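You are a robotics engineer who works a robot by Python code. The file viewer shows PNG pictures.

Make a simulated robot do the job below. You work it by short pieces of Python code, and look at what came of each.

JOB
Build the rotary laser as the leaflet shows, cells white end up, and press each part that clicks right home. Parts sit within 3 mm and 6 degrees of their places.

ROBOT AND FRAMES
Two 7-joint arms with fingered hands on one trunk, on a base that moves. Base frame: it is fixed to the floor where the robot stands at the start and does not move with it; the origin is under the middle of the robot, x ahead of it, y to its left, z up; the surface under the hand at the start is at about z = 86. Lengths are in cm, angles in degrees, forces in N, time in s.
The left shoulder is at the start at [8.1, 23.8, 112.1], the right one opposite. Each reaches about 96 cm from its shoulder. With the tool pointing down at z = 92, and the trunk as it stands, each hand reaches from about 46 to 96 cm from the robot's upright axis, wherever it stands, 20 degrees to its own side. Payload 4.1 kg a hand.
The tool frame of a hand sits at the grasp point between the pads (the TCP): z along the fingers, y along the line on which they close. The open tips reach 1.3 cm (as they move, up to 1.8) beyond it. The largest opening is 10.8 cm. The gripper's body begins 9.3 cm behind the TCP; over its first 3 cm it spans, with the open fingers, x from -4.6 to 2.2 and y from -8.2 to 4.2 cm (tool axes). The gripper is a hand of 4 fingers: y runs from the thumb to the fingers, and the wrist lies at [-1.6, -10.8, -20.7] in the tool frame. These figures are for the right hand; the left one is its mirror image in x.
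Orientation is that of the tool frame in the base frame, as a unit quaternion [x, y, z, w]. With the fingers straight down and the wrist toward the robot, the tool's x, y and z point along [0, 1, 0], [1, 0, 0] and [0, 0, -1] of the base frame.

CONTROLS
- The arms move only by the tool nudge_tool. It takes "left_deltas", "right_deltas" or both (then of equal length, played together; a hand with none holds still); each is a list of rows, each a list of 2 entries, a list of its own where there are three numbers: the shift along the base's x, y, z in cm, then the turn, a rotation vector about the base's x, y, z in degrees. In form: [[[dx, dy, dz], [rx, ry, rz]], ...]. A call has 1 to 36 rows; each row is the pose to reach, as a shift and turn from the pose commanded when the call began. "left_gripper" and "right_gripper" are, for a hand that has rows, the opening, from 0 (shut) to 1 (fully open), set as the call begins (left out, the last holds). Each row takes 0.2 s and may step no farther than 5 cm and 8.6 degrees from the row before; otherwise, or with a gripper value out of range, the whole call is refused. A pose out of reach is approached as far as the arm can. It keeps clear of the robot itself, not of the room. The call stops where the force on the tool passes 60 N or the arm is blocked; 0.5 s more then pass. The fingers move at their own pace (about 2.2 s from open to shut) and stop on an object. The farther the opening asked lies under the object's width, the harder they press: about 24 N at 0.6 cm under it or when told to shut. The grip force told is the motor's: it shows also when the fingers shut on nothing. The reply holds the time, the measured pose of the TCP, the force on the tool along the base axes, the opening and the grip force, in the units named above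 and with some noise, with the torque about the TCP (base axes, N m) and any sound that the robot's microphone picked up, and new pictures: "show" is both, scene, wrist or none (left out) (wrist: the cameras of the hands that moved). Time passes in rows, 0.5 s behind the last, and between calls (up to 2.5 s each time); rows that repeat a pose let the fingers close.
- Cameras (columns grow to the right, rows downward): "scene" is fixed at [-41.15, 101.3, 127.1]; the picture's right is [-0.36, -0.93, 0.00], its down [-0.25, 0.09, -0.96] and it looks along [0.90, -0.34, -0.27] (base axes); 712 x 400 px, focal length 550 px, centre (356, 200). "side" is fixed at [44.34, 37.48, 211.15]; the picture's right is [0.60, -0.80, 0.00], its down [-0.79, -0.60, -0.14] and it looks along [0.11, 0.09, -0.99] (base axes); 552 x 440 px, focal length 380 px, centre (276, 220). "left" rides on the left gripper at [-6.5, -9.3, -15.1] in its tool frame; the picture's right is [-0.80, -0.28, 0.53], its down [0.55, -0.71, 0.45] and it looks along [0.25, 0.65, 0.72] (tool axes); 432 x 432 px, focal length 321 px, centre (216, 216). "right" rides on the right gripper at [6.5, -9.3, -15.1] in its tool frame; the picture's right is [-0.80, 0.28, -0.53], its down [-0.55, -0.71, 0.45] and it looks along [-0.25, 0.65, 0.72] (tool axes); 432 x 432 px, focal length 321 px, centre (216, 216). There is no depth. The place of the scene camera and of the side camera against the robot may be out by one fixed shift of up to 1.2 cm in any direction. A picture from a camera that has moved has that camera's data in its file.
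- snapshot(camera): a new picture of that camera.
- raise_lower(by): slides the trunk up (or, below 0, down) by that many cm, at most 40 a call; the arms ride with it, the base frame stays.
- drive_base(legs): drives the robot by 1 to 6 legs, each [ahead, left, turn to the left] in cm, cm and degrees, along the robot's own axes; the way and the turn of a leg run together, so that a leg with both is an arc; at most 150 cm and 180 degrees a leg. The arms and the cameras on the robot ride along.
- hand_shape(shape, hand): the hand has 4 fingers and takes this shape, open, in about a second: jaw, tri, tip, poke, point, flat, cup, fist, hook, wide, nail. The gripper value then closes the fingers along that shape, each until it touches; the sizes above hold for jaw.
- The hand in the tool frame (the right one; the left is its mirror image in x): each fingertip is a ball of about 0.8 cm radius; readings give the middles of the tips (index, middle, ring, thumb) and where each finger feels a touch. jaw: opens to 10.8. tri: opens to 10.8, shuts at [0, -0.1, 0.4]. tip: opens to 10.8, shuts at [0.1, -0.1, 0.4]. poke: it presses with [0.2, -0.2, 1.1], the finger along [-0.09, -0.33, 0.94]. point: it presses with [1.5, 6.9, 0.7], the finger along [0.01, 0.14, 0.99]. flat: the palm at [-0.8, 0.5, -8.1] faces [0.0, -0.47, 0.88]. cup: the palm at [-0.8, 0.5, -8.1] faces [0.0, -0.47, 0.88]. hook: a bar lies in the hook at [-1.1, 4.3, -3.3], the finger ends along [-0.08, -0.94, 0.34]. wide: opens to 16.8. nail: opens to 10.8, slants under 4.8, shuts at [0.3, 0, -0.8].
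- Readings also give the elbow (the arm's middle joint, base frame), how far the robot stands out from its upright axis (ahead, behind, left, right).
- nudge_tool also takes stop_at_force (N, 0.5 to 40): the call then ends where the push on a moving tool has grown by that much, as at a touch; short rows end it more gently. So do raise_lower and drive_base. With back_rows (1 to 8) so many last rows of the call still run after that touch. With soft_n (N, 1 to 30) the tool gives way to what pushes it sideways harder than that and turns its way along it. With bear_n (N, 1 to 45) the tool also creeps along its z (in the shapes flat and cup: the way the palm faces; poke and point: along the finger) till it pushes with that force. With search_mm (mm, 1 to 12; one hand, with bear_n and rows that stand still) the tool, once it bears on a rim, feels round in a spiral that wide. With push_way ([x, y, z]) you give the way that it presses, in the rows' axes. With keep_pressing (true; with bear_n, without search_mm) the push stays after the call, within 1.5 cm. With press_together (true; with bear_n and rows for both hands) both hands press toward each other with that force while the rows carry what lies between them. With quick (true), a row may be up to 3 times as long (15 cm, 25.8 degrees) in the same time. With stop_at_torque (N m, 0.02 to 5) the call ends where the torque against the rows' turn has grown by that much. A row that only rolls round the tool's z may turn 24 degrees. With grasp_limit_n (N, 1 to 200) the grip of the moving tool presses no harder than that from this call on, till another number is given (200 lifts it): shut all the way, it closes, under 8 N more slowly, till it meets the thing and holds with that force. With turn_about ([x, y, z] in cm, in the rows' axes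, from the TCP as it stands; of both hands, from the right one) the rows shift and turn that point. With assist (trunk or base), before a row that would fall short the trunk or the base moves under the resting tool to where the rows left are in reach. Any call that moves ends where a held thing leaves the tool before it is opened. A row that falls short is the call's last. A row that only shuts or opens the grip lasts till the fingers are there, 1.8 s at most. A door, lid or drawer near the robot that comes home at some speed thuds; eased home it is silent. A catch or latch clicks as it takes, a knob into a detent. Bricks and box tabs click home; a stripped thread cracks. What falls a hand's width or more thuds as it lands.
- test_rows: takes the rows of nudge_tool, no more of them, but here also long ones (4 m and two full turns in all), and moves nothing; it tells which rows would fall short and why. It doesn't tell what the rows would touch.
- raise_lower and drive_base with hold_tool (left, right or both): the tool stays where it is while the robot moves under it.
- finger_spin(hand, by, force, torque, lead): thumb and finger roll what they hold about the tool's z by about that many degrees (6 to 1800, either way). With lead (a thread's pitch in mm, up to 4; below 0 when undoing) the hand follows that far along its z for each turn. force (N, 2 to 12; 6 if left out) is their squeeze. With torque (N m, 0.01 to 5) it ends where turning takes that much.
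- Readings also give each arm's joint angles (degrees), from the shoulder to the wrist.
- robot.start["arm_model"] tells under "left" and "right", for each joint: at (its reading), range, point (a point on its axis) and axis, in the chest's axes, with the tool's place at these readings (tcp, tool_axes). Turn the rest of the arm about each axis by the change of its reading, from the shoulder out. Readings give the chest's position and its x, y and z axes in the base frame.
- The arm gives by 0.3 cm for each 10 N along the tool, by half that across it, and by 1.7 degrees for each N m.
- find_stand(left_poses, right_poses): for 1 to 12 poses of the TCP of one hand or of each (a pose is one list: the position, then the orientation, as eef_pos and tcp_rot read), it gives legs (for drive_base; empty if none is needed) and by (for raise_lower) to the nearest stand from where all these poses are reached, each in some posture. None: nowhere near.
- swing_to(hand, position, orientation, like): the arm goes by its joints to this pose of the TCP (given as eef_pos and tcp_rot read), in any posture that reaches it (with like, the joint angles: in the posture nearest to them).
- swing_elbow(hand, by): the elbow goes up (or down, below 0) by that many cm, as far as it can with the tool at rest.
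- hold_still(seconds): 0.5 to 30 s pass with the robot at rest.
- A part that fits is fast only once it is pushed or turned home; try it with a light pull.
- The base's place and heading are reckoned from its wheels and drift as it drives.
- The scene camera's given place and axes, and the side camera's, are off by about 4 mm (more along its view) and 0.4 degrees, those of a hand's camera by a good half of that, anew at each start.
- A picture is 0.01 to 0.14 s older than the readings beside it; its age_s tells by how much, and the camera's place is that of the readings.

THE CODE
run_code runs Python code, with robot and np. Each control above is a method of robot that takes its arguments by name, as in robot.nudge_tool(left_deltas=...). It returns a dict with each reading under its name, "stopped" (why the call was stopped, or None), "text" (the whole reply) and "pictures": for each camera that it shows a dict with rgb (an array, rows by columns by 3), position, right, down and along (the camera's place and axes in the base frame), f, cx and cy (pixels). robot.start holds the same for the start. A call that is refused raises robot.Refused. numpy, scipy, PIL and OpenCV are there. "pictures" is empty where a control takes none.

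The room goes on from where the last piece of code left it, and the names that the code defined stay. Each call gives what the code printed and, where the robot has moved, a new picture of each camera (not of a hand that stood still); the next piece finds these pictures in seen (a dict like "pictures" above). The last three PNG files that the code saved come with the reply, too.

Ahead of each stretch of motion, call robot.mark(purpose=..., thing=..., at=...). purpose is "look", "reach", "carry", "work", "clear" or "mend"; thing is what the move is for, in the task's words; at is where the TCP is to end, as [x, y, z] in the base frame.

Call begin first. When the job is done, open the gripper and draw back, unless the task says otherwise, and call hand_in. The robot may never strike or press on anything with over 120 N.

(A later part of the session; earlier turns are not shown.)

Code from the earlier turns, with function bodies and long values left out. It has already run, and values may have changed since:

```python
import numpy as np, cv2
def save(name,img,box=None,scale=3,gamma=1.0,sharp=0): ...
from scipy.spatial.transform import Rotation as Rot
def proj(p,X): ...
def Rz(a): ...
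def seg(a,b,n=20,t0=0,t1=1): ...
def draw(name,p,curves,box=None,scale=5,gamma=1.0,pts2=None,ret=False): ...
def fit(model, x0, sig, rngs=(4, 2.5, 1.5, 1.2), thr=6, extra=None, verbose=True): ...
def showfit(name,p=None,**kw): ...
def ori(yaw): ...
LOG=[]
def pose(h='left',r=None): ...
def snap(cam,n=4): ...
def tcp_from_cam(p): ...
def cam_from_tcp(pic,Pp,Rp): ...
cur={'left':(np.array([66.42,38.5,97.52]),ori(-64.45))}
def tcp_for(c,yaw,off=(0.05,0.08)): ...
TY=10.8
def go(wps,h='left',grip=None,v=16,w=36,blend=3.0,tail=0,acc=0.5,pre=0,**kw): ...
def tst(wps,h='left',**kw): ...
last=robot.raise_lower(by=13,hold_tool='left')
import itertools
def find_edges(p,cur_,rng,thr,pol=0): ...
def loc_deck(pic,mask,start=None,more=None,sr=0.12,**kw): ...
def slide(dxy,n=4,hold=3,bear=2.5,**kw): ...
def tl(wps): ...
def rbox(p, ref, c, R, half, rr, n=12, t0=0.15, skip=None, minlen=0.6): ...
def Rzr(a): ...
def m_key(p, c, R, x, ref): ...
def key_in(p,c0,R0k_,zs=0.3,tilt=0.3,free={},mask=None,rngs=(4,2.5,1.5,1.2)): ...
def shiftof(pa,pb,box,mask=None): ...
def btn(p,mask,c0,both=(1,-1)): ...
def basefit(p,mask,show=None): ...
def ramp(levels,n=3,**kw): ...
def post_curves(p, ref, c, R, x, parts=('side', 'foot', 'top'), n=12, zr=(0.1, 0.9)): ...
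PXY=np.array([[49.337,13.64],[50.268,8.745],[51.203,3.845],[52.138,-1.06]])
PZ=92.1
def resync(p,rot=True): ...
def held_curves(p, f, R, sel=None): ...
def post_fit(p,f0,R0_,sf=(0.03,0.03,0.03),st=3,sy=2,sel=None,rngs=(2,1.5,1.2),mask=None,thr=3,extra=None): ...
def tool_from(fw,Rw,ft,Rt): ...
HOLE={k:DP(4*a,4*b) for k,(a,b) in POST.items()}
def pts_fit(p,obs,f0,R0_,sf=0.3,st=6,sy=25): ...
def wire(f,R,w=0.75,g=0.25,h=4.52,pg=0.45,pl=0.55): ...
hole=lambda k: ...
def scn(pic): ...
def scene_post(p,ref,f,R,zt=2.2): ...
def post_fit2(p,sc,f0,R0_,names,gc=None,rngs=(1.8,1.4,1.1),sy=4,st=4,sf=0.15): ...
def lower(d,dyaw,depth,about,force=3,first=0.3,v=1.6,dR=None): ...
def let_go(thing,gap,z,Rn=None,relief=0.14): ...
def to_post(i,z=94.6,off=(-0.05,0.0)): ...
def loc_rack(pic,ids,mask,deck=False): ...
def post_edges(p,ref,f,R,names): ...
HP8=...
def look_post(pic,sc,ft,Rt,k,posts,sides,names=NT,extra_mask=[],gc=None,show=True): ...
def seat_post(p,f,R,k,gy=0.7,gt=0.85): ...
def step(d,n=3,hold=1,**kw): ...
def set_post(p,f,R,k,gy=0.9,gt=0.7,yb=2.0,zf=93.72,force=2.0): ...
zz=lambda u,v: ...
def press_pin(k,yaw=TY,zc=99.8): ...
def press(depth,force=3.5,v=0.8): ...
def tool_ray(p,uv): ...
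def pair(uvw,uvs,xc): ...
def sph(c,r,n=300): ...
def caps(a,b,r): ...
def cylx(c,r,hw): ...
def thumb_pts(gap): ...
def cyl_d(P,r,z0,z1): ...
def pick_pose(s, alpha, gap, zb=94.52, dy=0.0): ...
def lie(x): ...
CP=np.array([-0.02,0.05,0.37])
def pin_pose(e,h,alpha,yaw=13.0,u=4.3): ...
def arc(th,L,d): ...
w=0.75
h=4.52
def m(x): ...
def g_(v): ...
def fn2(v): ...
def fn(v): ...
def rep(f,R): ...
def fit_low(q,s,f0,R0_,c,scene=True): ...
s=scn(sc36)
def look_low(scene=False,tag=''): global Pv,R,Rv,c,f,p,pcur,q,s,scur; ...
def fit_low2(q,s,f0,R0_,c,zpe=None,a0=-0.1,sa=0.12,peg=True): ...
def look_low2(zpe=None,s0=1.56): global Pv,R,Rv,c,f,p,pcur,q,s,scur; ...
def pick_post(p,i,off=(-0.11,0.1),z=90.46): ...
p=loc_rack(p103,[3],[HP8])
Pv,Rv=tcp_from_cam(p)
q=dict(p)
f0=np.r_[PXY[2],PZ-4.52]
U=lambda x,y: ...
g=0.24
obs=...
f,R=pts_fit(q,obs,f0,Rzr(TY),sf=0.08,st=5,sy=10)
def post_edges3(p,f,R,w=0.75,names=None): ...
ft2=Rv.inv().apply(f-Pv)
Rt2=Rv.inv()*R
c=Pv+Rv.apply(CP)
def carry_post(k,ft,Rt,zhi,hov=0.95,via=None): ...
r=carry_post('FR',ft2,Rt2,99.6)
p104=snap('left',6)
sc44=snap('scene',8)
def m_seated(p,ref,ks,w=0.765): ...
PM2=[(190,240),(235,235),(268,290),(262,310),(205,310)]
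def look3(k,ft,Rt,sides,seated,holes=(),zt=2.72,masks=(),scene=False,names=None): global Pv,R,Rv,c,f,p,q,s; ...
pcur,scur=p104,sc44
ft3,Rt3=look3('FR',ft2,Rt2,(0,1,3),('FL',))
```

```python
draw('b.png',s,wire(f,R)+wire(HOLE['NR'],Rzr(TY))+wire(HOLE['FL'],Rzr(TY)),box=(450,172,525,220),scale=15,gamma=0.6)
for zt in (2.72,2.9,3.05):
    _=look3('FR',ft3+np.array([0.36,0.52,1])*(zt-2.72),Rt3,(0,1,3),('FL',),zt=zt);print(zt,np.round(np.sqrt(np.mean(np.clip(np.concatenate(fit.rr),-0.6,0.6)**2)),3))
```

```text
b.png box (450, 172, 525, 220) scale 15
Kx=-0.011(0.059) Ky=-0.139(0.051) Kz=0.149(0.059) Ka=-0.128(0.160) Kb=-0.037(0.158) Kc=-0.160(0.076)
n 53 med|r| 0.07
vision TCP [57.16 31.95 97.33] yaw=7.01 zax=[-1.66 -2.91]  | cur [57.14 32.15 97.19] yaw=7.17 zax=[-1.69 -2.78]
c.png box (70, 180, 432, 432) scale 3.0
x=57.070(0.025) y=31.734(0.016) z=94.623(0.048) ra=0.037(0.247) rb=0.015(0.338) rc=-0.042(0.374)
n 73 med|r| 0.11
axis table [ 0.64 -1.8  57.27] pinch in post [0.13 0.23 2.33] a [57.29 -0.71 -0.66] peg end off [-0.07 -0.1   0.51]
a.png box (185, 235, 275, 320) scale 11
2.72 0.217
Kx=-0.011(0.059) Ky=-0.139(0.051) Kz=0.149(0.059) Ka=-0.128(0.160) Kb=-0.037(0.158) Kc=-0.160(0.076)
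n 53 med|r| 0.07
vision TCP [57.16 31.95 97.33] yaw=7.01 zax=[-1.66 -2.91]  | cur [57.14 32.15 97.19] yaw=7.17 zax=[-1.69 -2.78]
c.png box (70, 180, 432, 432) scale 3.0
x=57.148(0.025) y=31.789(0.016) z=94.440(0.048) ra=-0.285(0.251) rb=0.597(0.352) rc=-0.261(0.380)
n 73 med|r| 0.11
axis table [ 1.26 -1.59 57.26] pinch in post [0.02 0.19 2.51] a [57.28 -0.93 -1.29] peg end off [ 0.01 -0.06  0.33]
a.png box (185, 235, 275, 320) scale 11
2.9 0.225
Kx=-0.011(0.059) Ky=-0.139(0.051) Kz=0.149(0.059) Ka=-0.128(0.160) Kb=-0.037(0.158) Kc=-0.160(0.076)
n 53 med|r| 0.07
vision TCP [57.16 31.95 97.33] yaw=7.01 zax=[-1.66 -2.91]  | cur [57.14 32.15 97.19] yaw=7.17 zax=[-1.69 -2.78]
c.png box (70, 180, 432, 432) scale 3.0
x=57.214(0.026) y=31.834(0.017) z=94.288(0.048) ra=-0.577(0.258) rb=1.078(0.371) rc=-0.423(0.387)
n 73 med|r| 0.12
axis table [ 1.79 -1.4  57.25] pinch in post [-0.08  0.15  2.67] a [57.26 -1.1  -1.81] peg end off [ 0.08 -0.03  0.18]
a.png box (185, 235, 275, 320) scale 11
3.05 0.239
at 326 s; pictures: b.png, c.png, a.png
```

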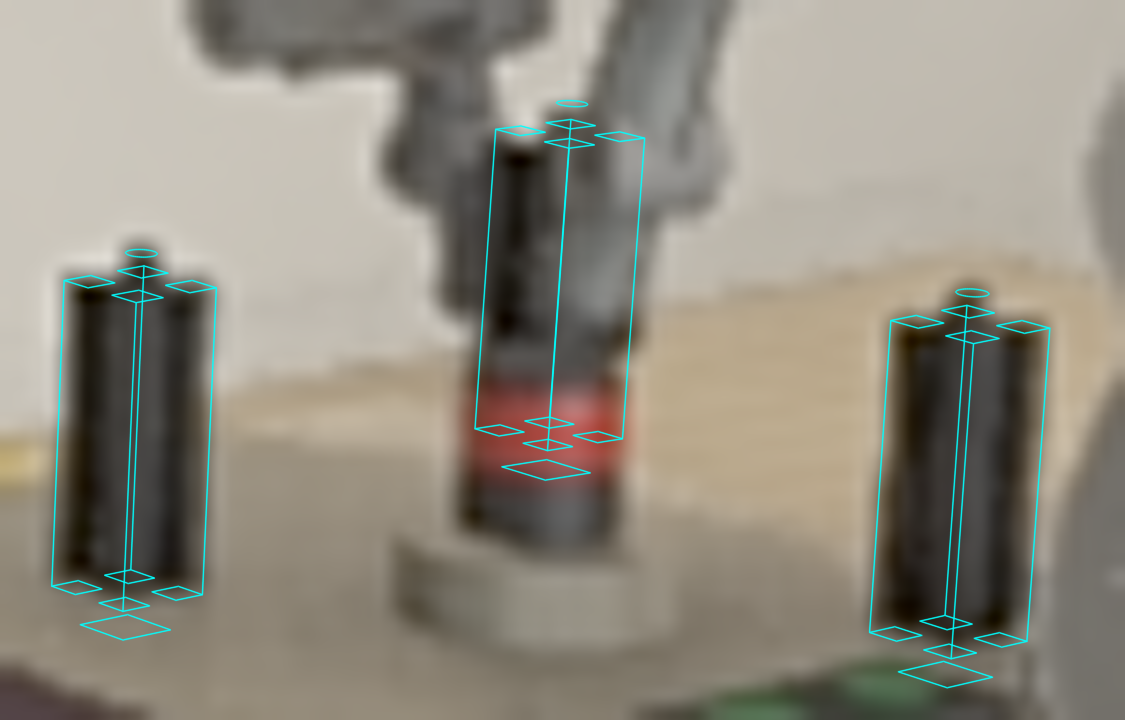

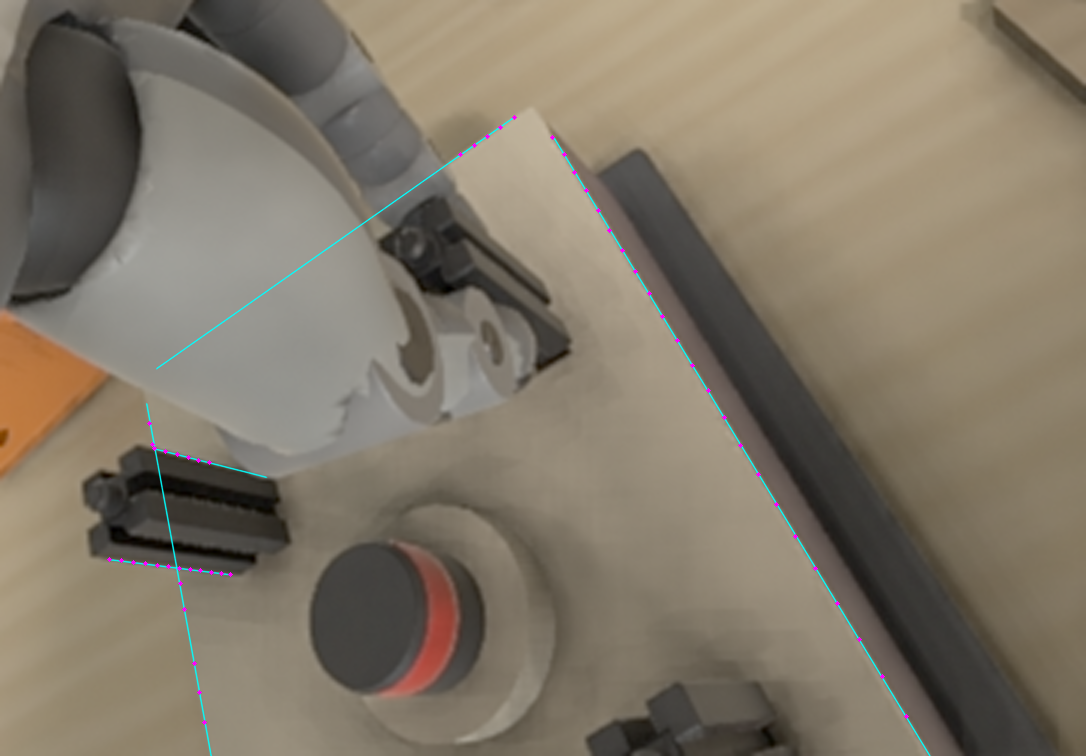

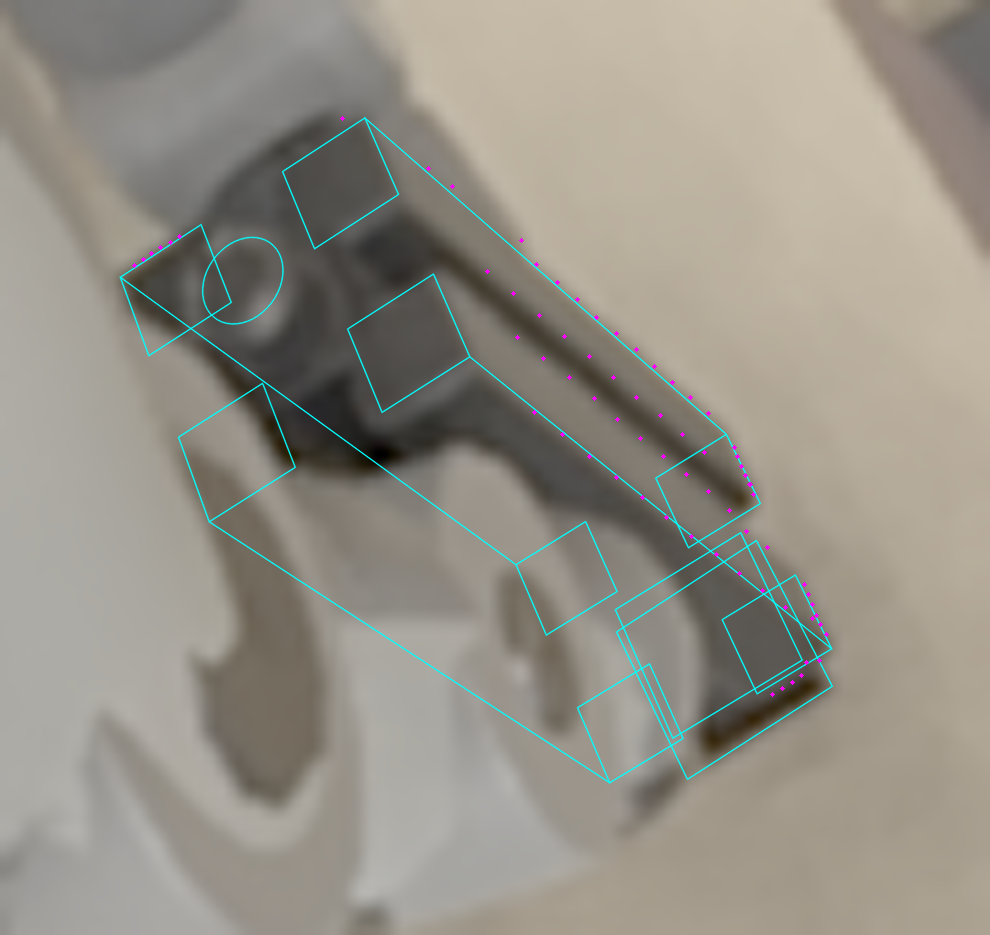

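```python
ft3,Rt3=look3('FR',ft3+np.array([0.36,0.52,1])*(2.9-2.72),Rt3,(0,1,3),('FL',),zt=2.9)
r=set_post(p,f,R,'FR',gy=0.8,gt=0.7,yb=0.0,zf=93.74,force=2.0);print(r.get('left_touch'))
pcur=p105=snap('left',6);scur=sc45=snap('scene',8)
ft3,Rt3=look3('FR',ft3,Rt3,(0,1,3),('FL',),zt=2.9)
draw('b.png',s,wire(f,R)+wire(HOLE['NR'],Rzr(TY))+wire(HOLE['FL'],Rzr(TY)),box=(450,172,525,220),scale=15,gamma=0.6)
```

```text
Kx=-0.011(0.059) Ky=-0.139(0.051) Kz=0.149(0.059) Ka=-0.128(0.160) Kb=-0.037(0.158) Kc=-0.160(0.076)
n 53 med|r| 0.07
vision TCP [57.16 31.95 97.33] yaw=7.01 zax=[-1.66 -2.91]  | cur [57.14 32.15 97.19] yaw=7.17 zax=[-1.69 -2.78]
c.png box (70, 180, 432, 432) scale 3.0
x=57.148(0.025) y=31.789(0.016) z=94.440(0.048) ra=-0.285(0.251) rb=0.597(0.352) rc=-0.261(0.380)
n 73 med|r| 0.11
axis table [ 1.26 -1.59 57.26] pinch in post [0.02 0.19 2.51] a [57.28 -0.93 -1.29] peg end off [ 0.01 -0.06  0.33]
a.png box (185, 235, 275, 320) scale 11
t=327.6 stop=None pos=[57.23 32.13 96.59] yaw=7.58 z_axis=[-1.12 -3.89] F=[0.7, -0.3, -0.2] T=[0.0, 0.0, -0.01] gap=0.77 grip=3.9
   | left_touch: [[-0.01, 0.73, 0.58], -, -, [0.0, -0.89, 0.31]]
   | left joints allow a turn about the tool's z of: [240.0, -90.0]
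went down 0.71 None
[[-0.01, 0.73, 0.58], None, None, [0.0, -0.89, 0.31]]
Kx=-0.055(0.055) Ky=0.102(0.048) Kz=0.013(0.055) Ka=-0.140(0.153) Kb=-0.040(0.152) Kc=-0.117(0.072)
n 57 med|r| 0.05
vision TCP [57.03 32.12 96.63] yaw=7.45 zax=[-1.09 -4.03]  | cur [57.06 32.07 96.62] yaw=7.58 zax=[-1.12 -3.89]
c.png box (70, 180, 432, 432) scale 3.0
x=57.088(0.022) y=31.889(0.015) z=93.746(0.048) ra=-0.149(0.254) rb=-0.839(0.306) rc=0.064(0.386)
n 74 med|r| 0.13
axis table [ 0.15 -0.09 57.3 ] pinch in post [0.02 0.19 2.51] a [57.3  -0.41 -0.15] peg end off [-0.01  0.03 -0.36]
a.png box (185, 235, 275, 320) scale 11
b.png box (450, 172, 525, 220) scale 15
at 328 s; pictures: scene, left, side, c.png, a.png, b.png
```

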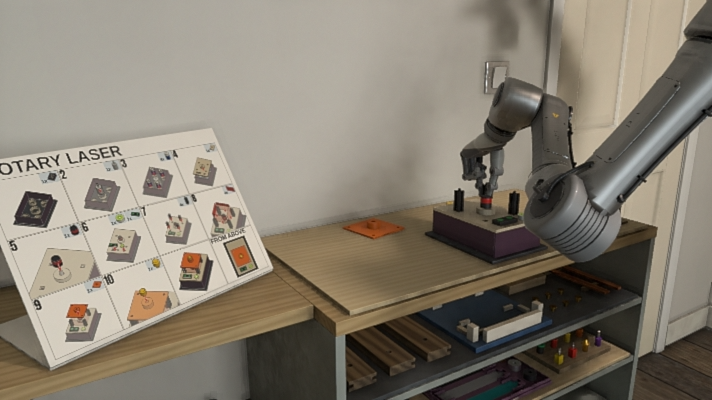

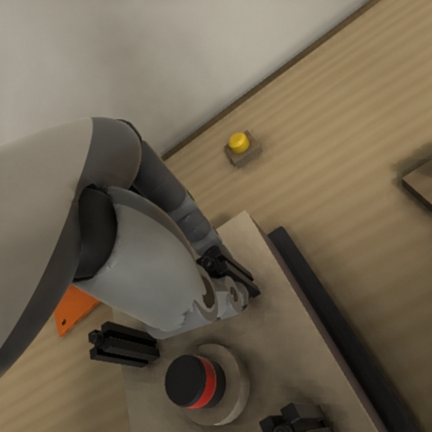

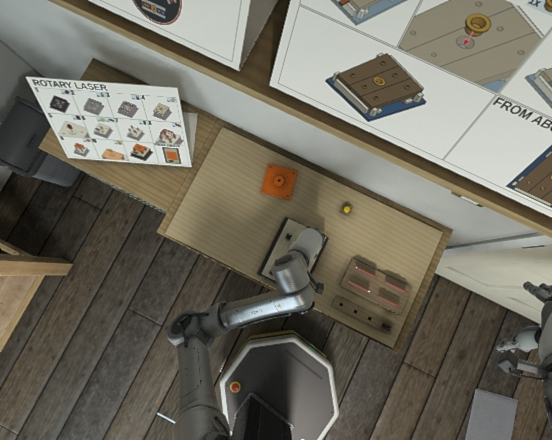

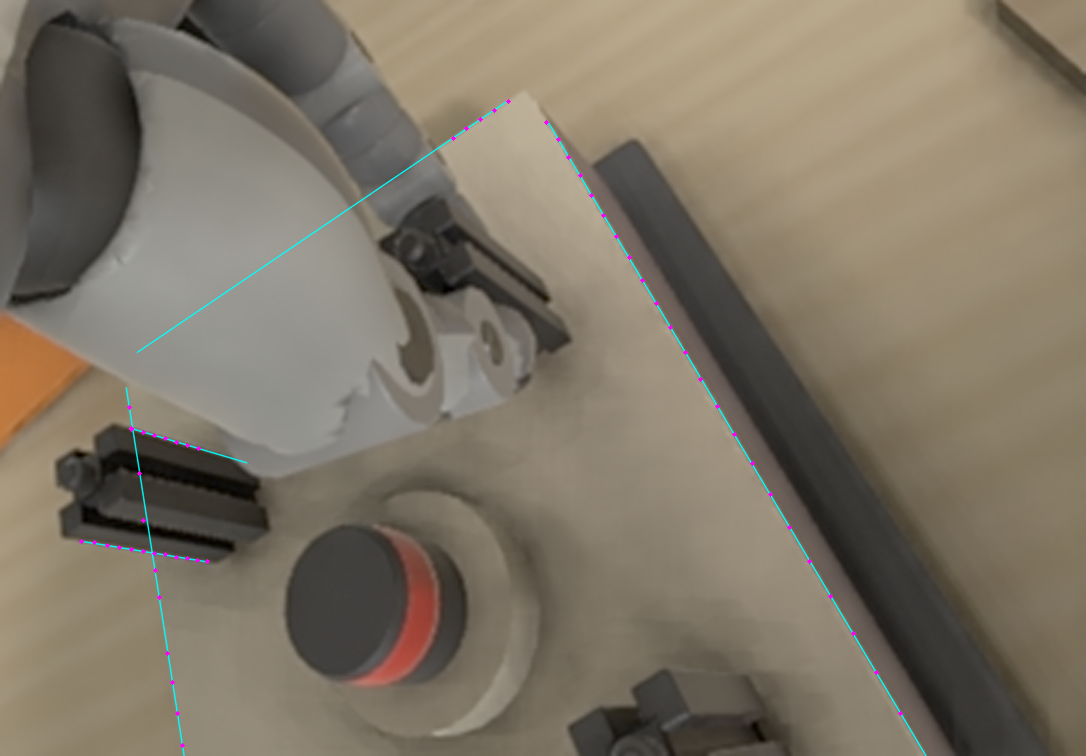

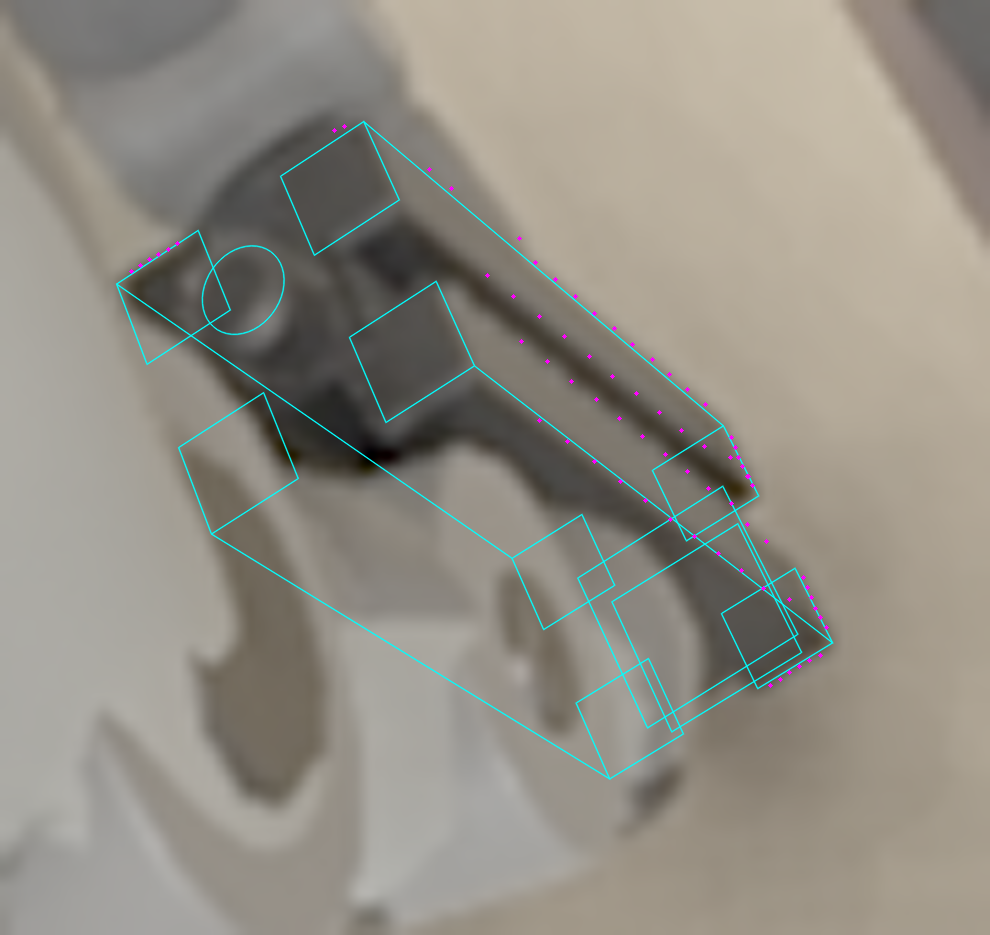

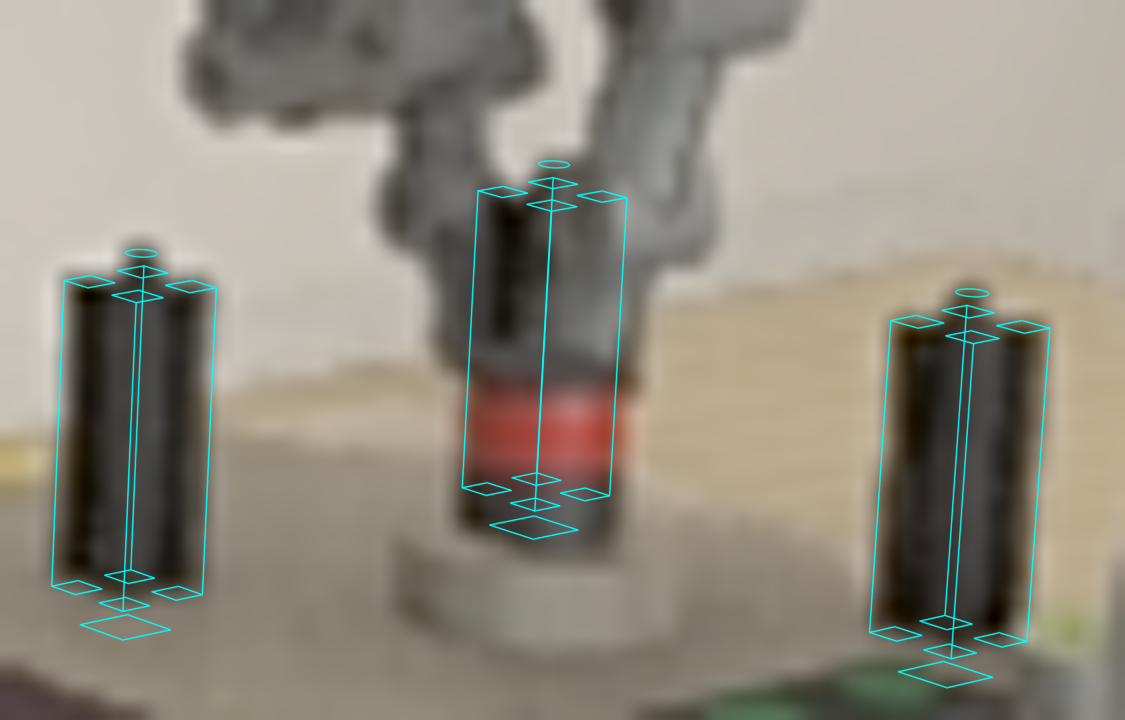

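```python
resync(p,rot=False)
robot.mark(purpose="work",thing="post",at=[57.03,32.1,96.4])
r=press(0.46,force=4.0,v=0.7);print(r.get('left_touch'),r['left_fingertips'])
pcur=p106=snap('left',6);scur=sc46=snap('scene',8)
ft3,Rt3=look3('FR',ft3,Rt3,(0,1,3),('FL',),zt=2.88)
```

```text
t=329.1 stop=None pos=[57.11 32.03 96.15] yaw=7.58 z_axis=[-1.12 -3.89] F=[-0.7, 1.7, 2.1] T=[0.0, 0.01, -0.03] gap=0.66 grip=3.3
   | left_touch: [[-0.08, 0.39, 0.29], -, -, [-0.15, -0.53, 0.18]]
   | left joints allow a turn about the tool's z of: [240.0, -90.0]
   | heard: snap
went down 0.44 heard snap
[[-0.08, 0.39, 0.29], None, None, [-0.15, -0.53, 0.18]] [[-0.07, 1.03, 0.4], [0.86, -0.38, -5.82], [2.66, -0.69, -6.57], [-0.12, -1.04, 0.27]]
Kx=-0.064(0.053) Ky=-0.012(0.045) Kz=0.111(0.054) Ka=-0.058(0.148) Kb=-0.085(0.149) Kc=-0.077(0.072)
n 56 med|r| 0.04
vision TCP [57.   32.08 96.28] yaw=7.50 zax=[-1.04 -3.95]  | cur [57.03 32.12 96.17] yaw=7.58 zax=[-1.12 -3.89]
c.png box (70, 180, 432, 432) scale 3.0
x=57.178(0.023) y=31.900(0.015) z=93.423(0.048) ra=-0.257(0.235) rb=0.781(0.279) rc=0.139(0.365)
n 77 med|r| 0.1
axis table [ 0.91 -0.05 57.29] pinch in post [-0.14  0.17  2.49] a [57.29 -0.23 -0.91] peg end off [ 0.07  0.02 -0.69]
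a.png box (185, 235, 275, 320) scale 11
at 329 s; pictures: scene, left, side, c.png, a.png
```

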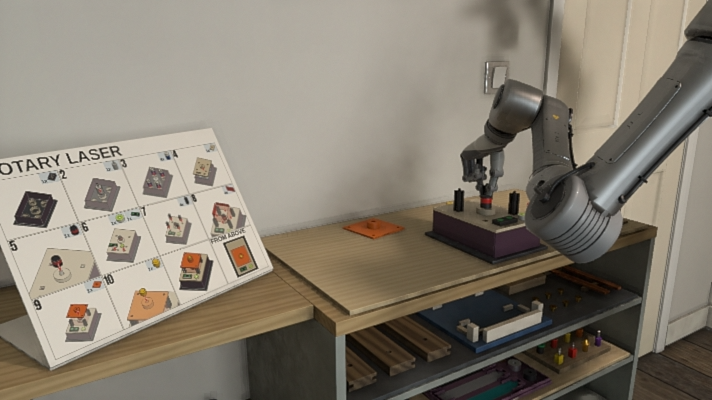

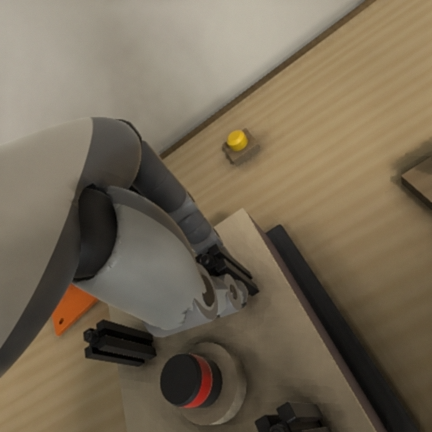

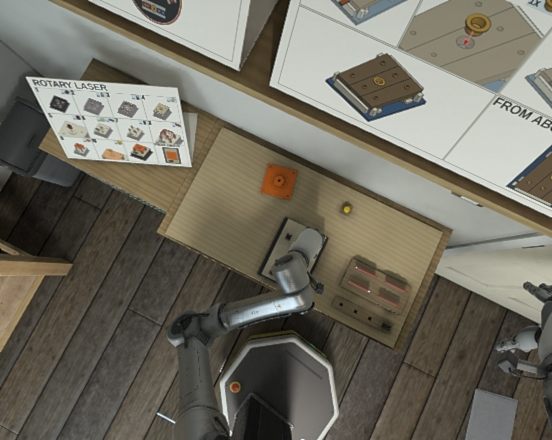

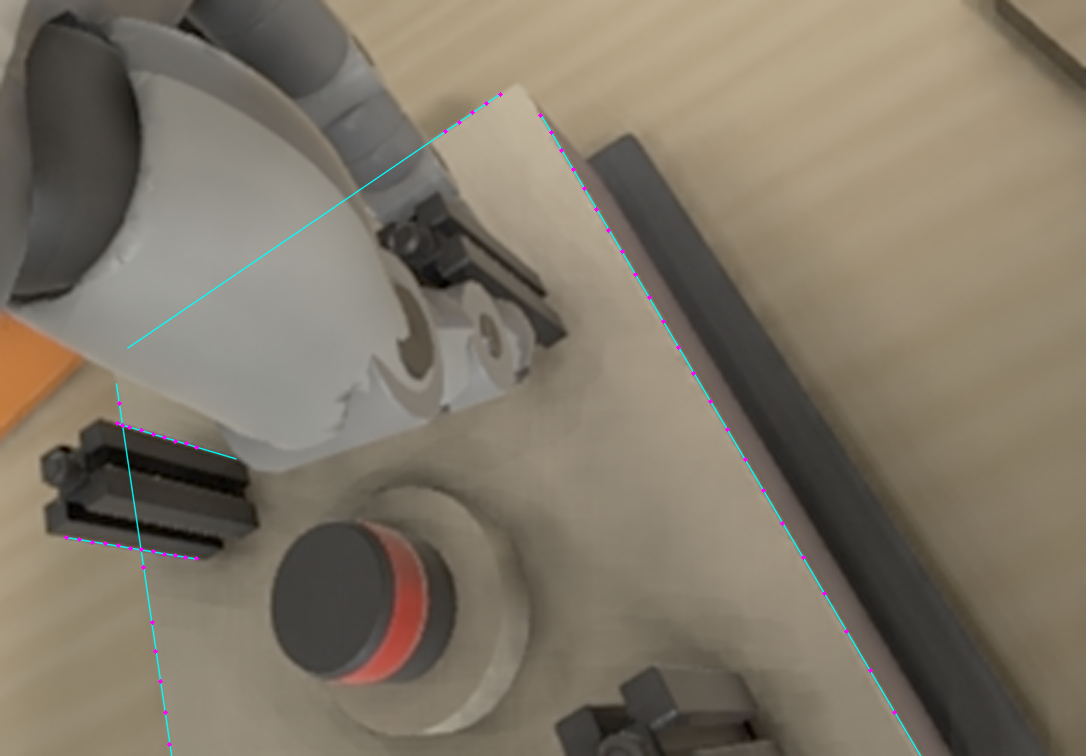

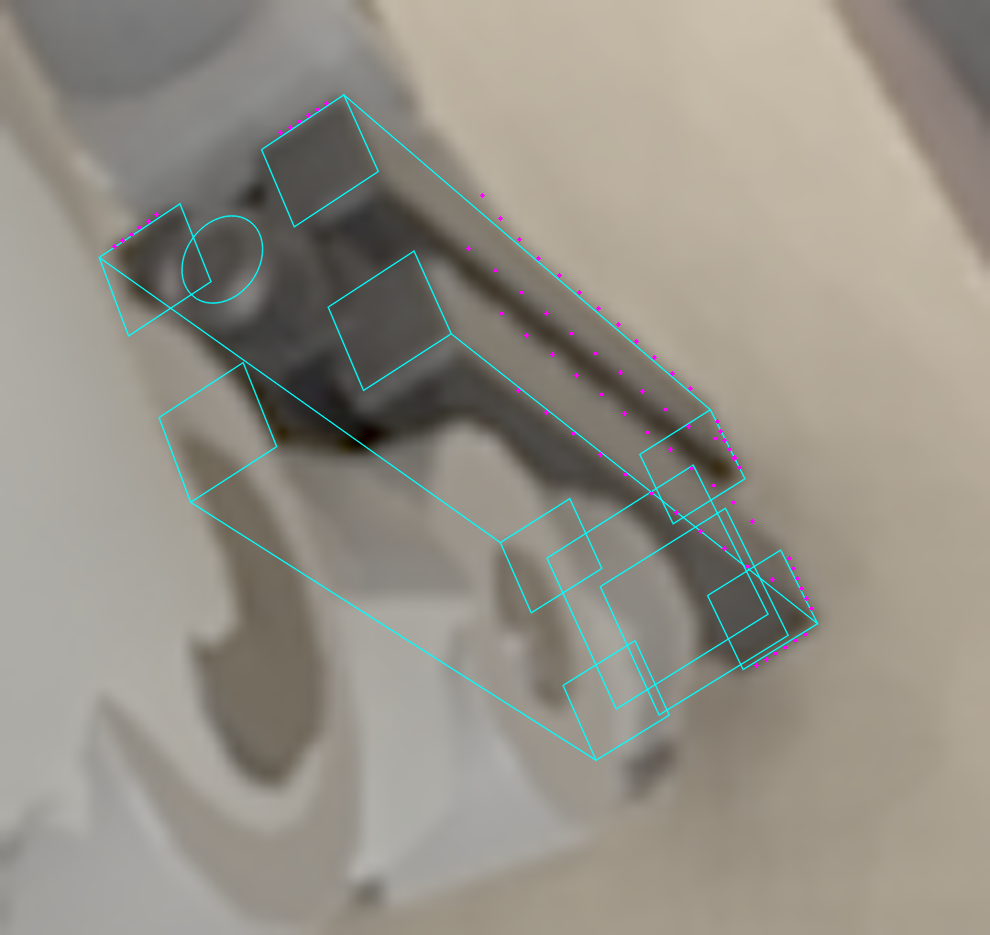

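```python
r=step([-0.01,0.06,-0.07],n=1,hold=4);print(r['left_fingertips'])
```

```text
t=330.3 stop=None pos=[57.06 32.03 96.14] yaw=7.58 z_axis=[-1.12 -3.89] F=[-0.3, 0.0, 2.5] T=[0.01, 0.0, -0.03] gap=0.61 grip=3.7
   | left_mean force: [-1.13, 0.48, 2.75]
   | left_touch: [[-0.05, 0.56, 0.27], -, -, [-0.08, -0.86, 0.31]]
   | left joints allow a turn about the tool's z of: [240.0, -90.0]
   heard None
[[-0.07, 1.03, 0.4], [0.86, -0.38, -5.82], [2.66, -0.69, -6.57], [-0.12, -1.04, 0.27]]
at 330 s; pictures: scene, side
```

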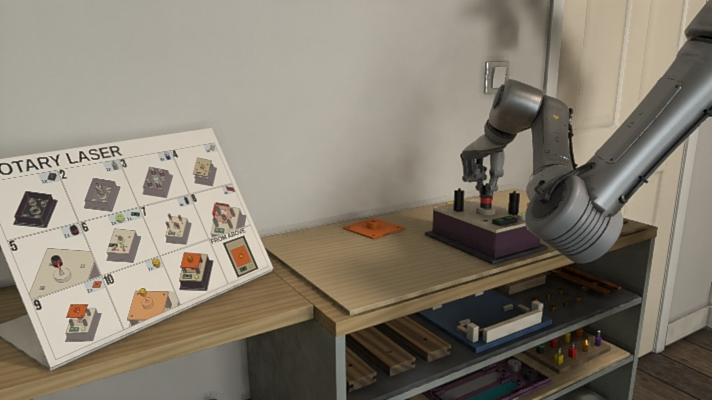

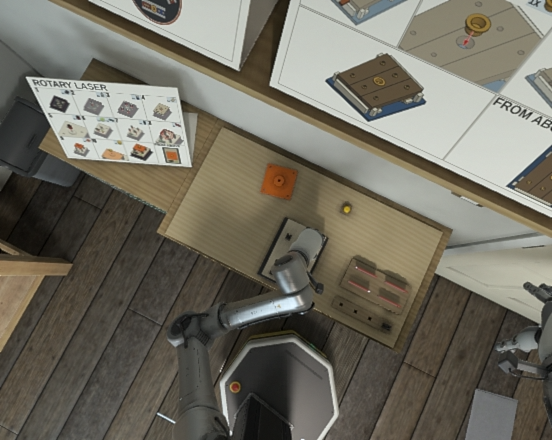

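```python
robot.mark(purpose="clear",thing="post",at=[57.0,32.15,95.85])
r=step([-0.03,0.02,-0.3],n=2,hold=3,grip=2.2);print(r['left_fingertips'],r.get('left_touch'))
pcur=p107=snap('left',6);scur=sc47=snap('scene',8)
save('a.png',p107['rgb'],box=(180,220,290,330),scale=9,gamma=0.45)
draw('b.png',scn(scur),wire(HOLE['FR'],Rzr(TY))+wire(HOLE['NR'],Rzr(TY))+wire(HOLE['FL'],Rzr(TY)),box=(450,172,525,220),scale=15,gamma=0.6)
```

```text
t=331.8 stop=None pos=[57.09 32.24 95.7 ] yaw=7.58 z_axis=[-1.12 -3.89] F=[0.9, 0.9, -0.1] T=[0.0, 0.02, 0.0] gap=2.28 grip=0.1
   | left_mean force: [-0.34, -0.45, 0.72]
   | left joints allow a turn about the tool's z of: [240.0, -90.0]
   heard None
[[0.01, 1.94, 0.38], [0.91, -0.43, -5.16], [2.74, -0.82, -5.95], [0.12, -1.99, 0.35]] None
b.png box (450, 172, 525, 220) scale 15
at 332 s; pictures: scene, left, side, a.png, b.png
```

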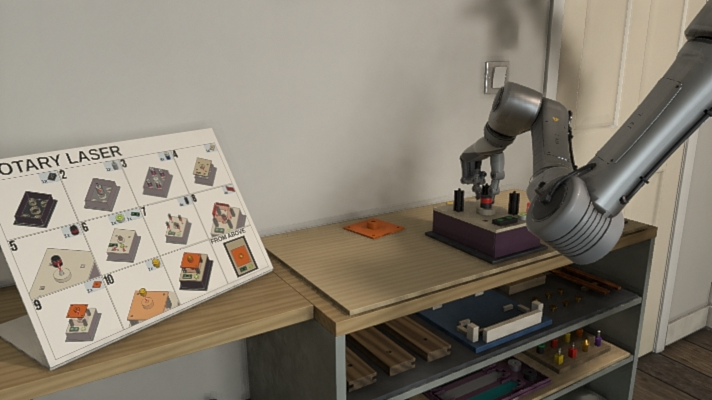

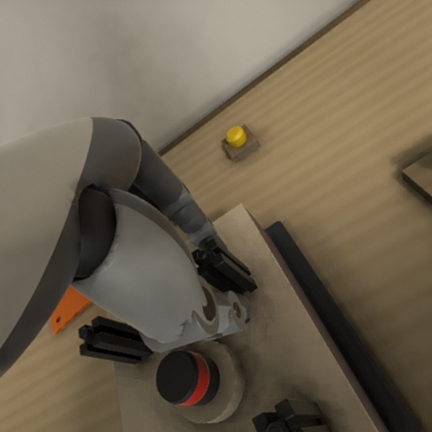

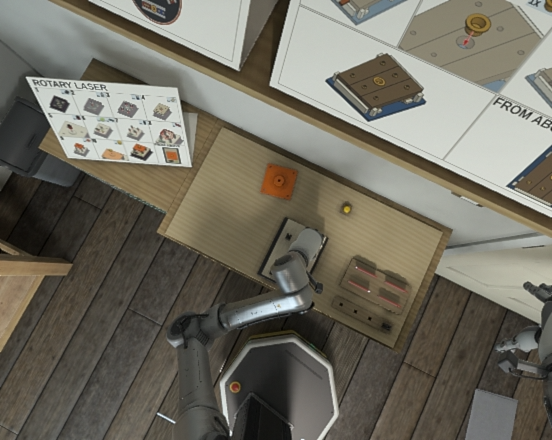

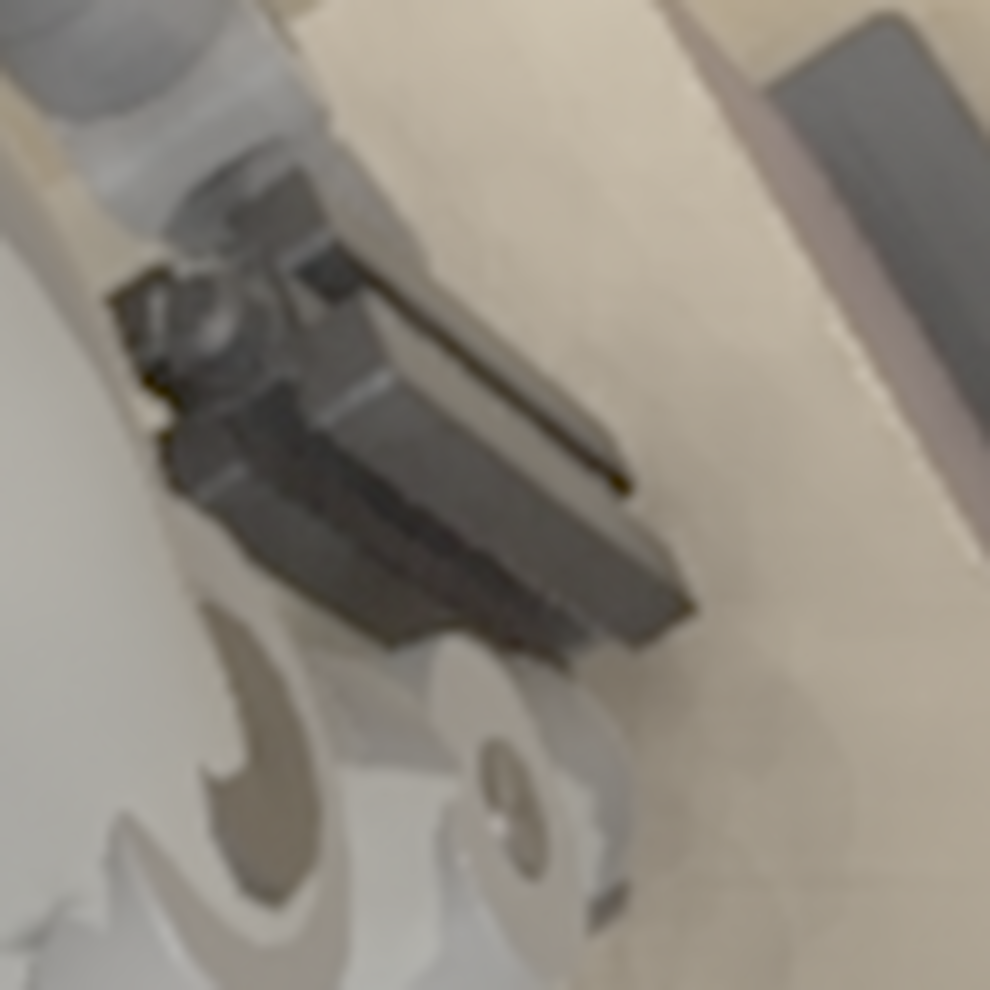

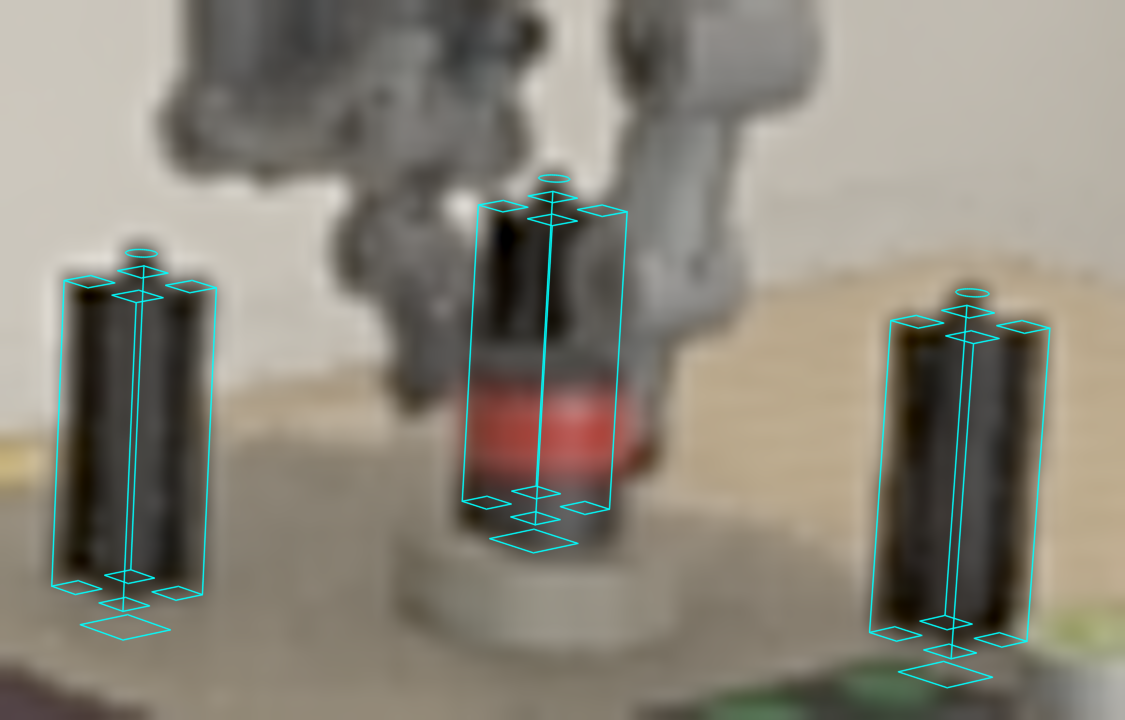

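```python
Pc,Rc=cur['left']
T=tcp_for([*PXY[3],94.6],TY,off=(-0.13,0.05))
wp=[((Pc[0],Pc[1],100.4),None),((Pc[0]-0.3,Pc[1]-5,101.6),ori(TY)),((T[0]+0.5,T[1]+12,100.0),None),((T[0],T[1]+1,97.4),None),(T,None)]
tst(wp)
robot.mark(purpose="reach",thing="post",at=[float(T[0]),float(T[1]),90.46])
r=go(wp,grip=2.7,v=16,w=40,blend=1.2,acc=0.7,tail=1);print(r.get('heard'))
p108=snap('left')
p=loc_rack(p108,[3],[HP8])
draw('b.png',p,wire(np.r_[PXY[3],PZ-4.52],Rzr(TY)),box=(210,245,310,335),scale=10,gamma=0.5)
```

```text
12 every row is in reach
t=336.1 stop=None pos=[52.21 -1.08 94.58] yaw=10.71 z_axis=[ 0.09 -0.07] F=[0.2, 1.0, 0.0] T=[0.01, 0.0, 0.03] gap=2.49 grip=0.0
   | left joints allow a turn about the tool's z of: [280.0, -20.0]
None
Kx=-0.038(0.080) Ky=0.102(0.071) Kz=0.035(0.136) Ka=-0.006(0.139) Kb=0.014(0.140) Kc=0.003(0.146)
n 13 med|r| 0.04
[52.02 -0.84 94.63] yaw=10.71 zax=[ 0.07 -0.08] | [52.06 -0.94 94.6 ] yaw=10.80 zax=[ 0. -0.]
b.png box (210, 245, 310, 335) scale 10
at 336 s; pictures: scene, left, side, b.png
```

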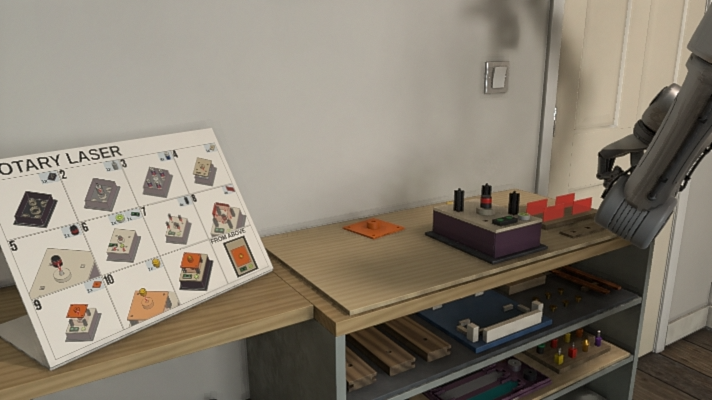

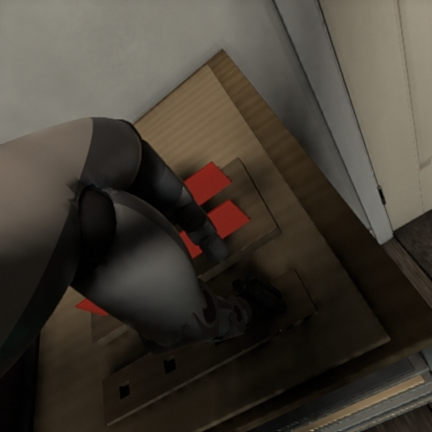

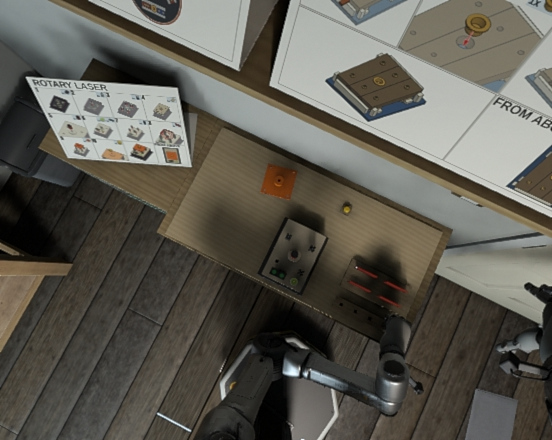

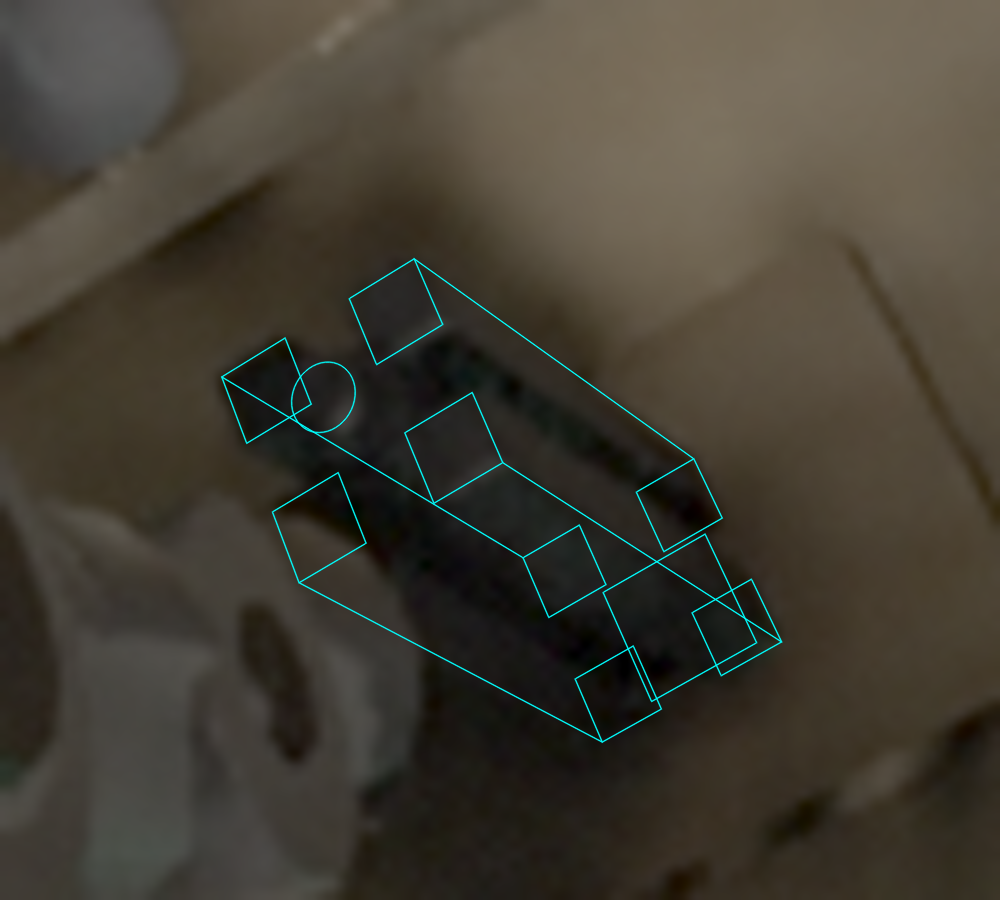

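```python
print('elbow',last['left_elbow'],[r_['left_elbow'] for r_ in LOG[-12:] if r_['left_eef_pos'][1]<6])
el=np.array(last['left_elbow']);print('u',0.9823*el[0]+0.1874*el[1])
if el[2]>100 or 0.9823*el[0]+0.1874*el[1]<28:
    r=pick_post(p,3,off=(-0.15,0.03));print(r.get('heard'))
    p109=snap('left',10)
    save('a.png',p109['rgb']*2,box=(180,220,290,330),scale=9,gamma=0.5)
```

```text
elbow [24.52, 24.09, 100.24] [[21.15, 25.92, 98.83], [19.57, 26.81, 98.68], [19.57, 26.81, 98.68], [20.09, 26.49, 98.65], [24.52, 24.09, 100.24]]
u 28.600462
t=337.6 stop=None pos=[52.38 -1.08 90.37] yaw=10.87 z_axis=[-0.16 -0.02] F=[0.0, 0.1, -0.2] T=[-0.01, -0.03, -0.04] gap=2.49 grip=0.0
   | left joints allow a turn about the tool's z of: [280.0, -30.0]
t=338.9 stop=None pos=[52.38 -1.09 90.39] yaw=10.87 z_axis=[-0.16 -0.02] F=[0.3, -1.2, 0.5] T=[0.0, -0.01, 0.05] gap=0.56 grip=2.6
   | left_mean force: [0.05, -0.16, 0.33]
   | left_touch: [[-0.16, 0.58, 0.49], -, -, [-0.09, -0.68, 0.23]]
   | left joints allow a turn about the tool's z of: [280.0, -30.0]
[[-0.05, 1.14, 0.61], [1.0, -0.35, -5.57], [2.69, -0.64, -6.43], [0.02, -1.32, 0.25]] [('left_touch', [[-0.16, 0.58, 0.49], None, None, [-0.09, -0.68, 0.23]])]
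None
at 339 s; pictures: scene, left, side, a.png
```

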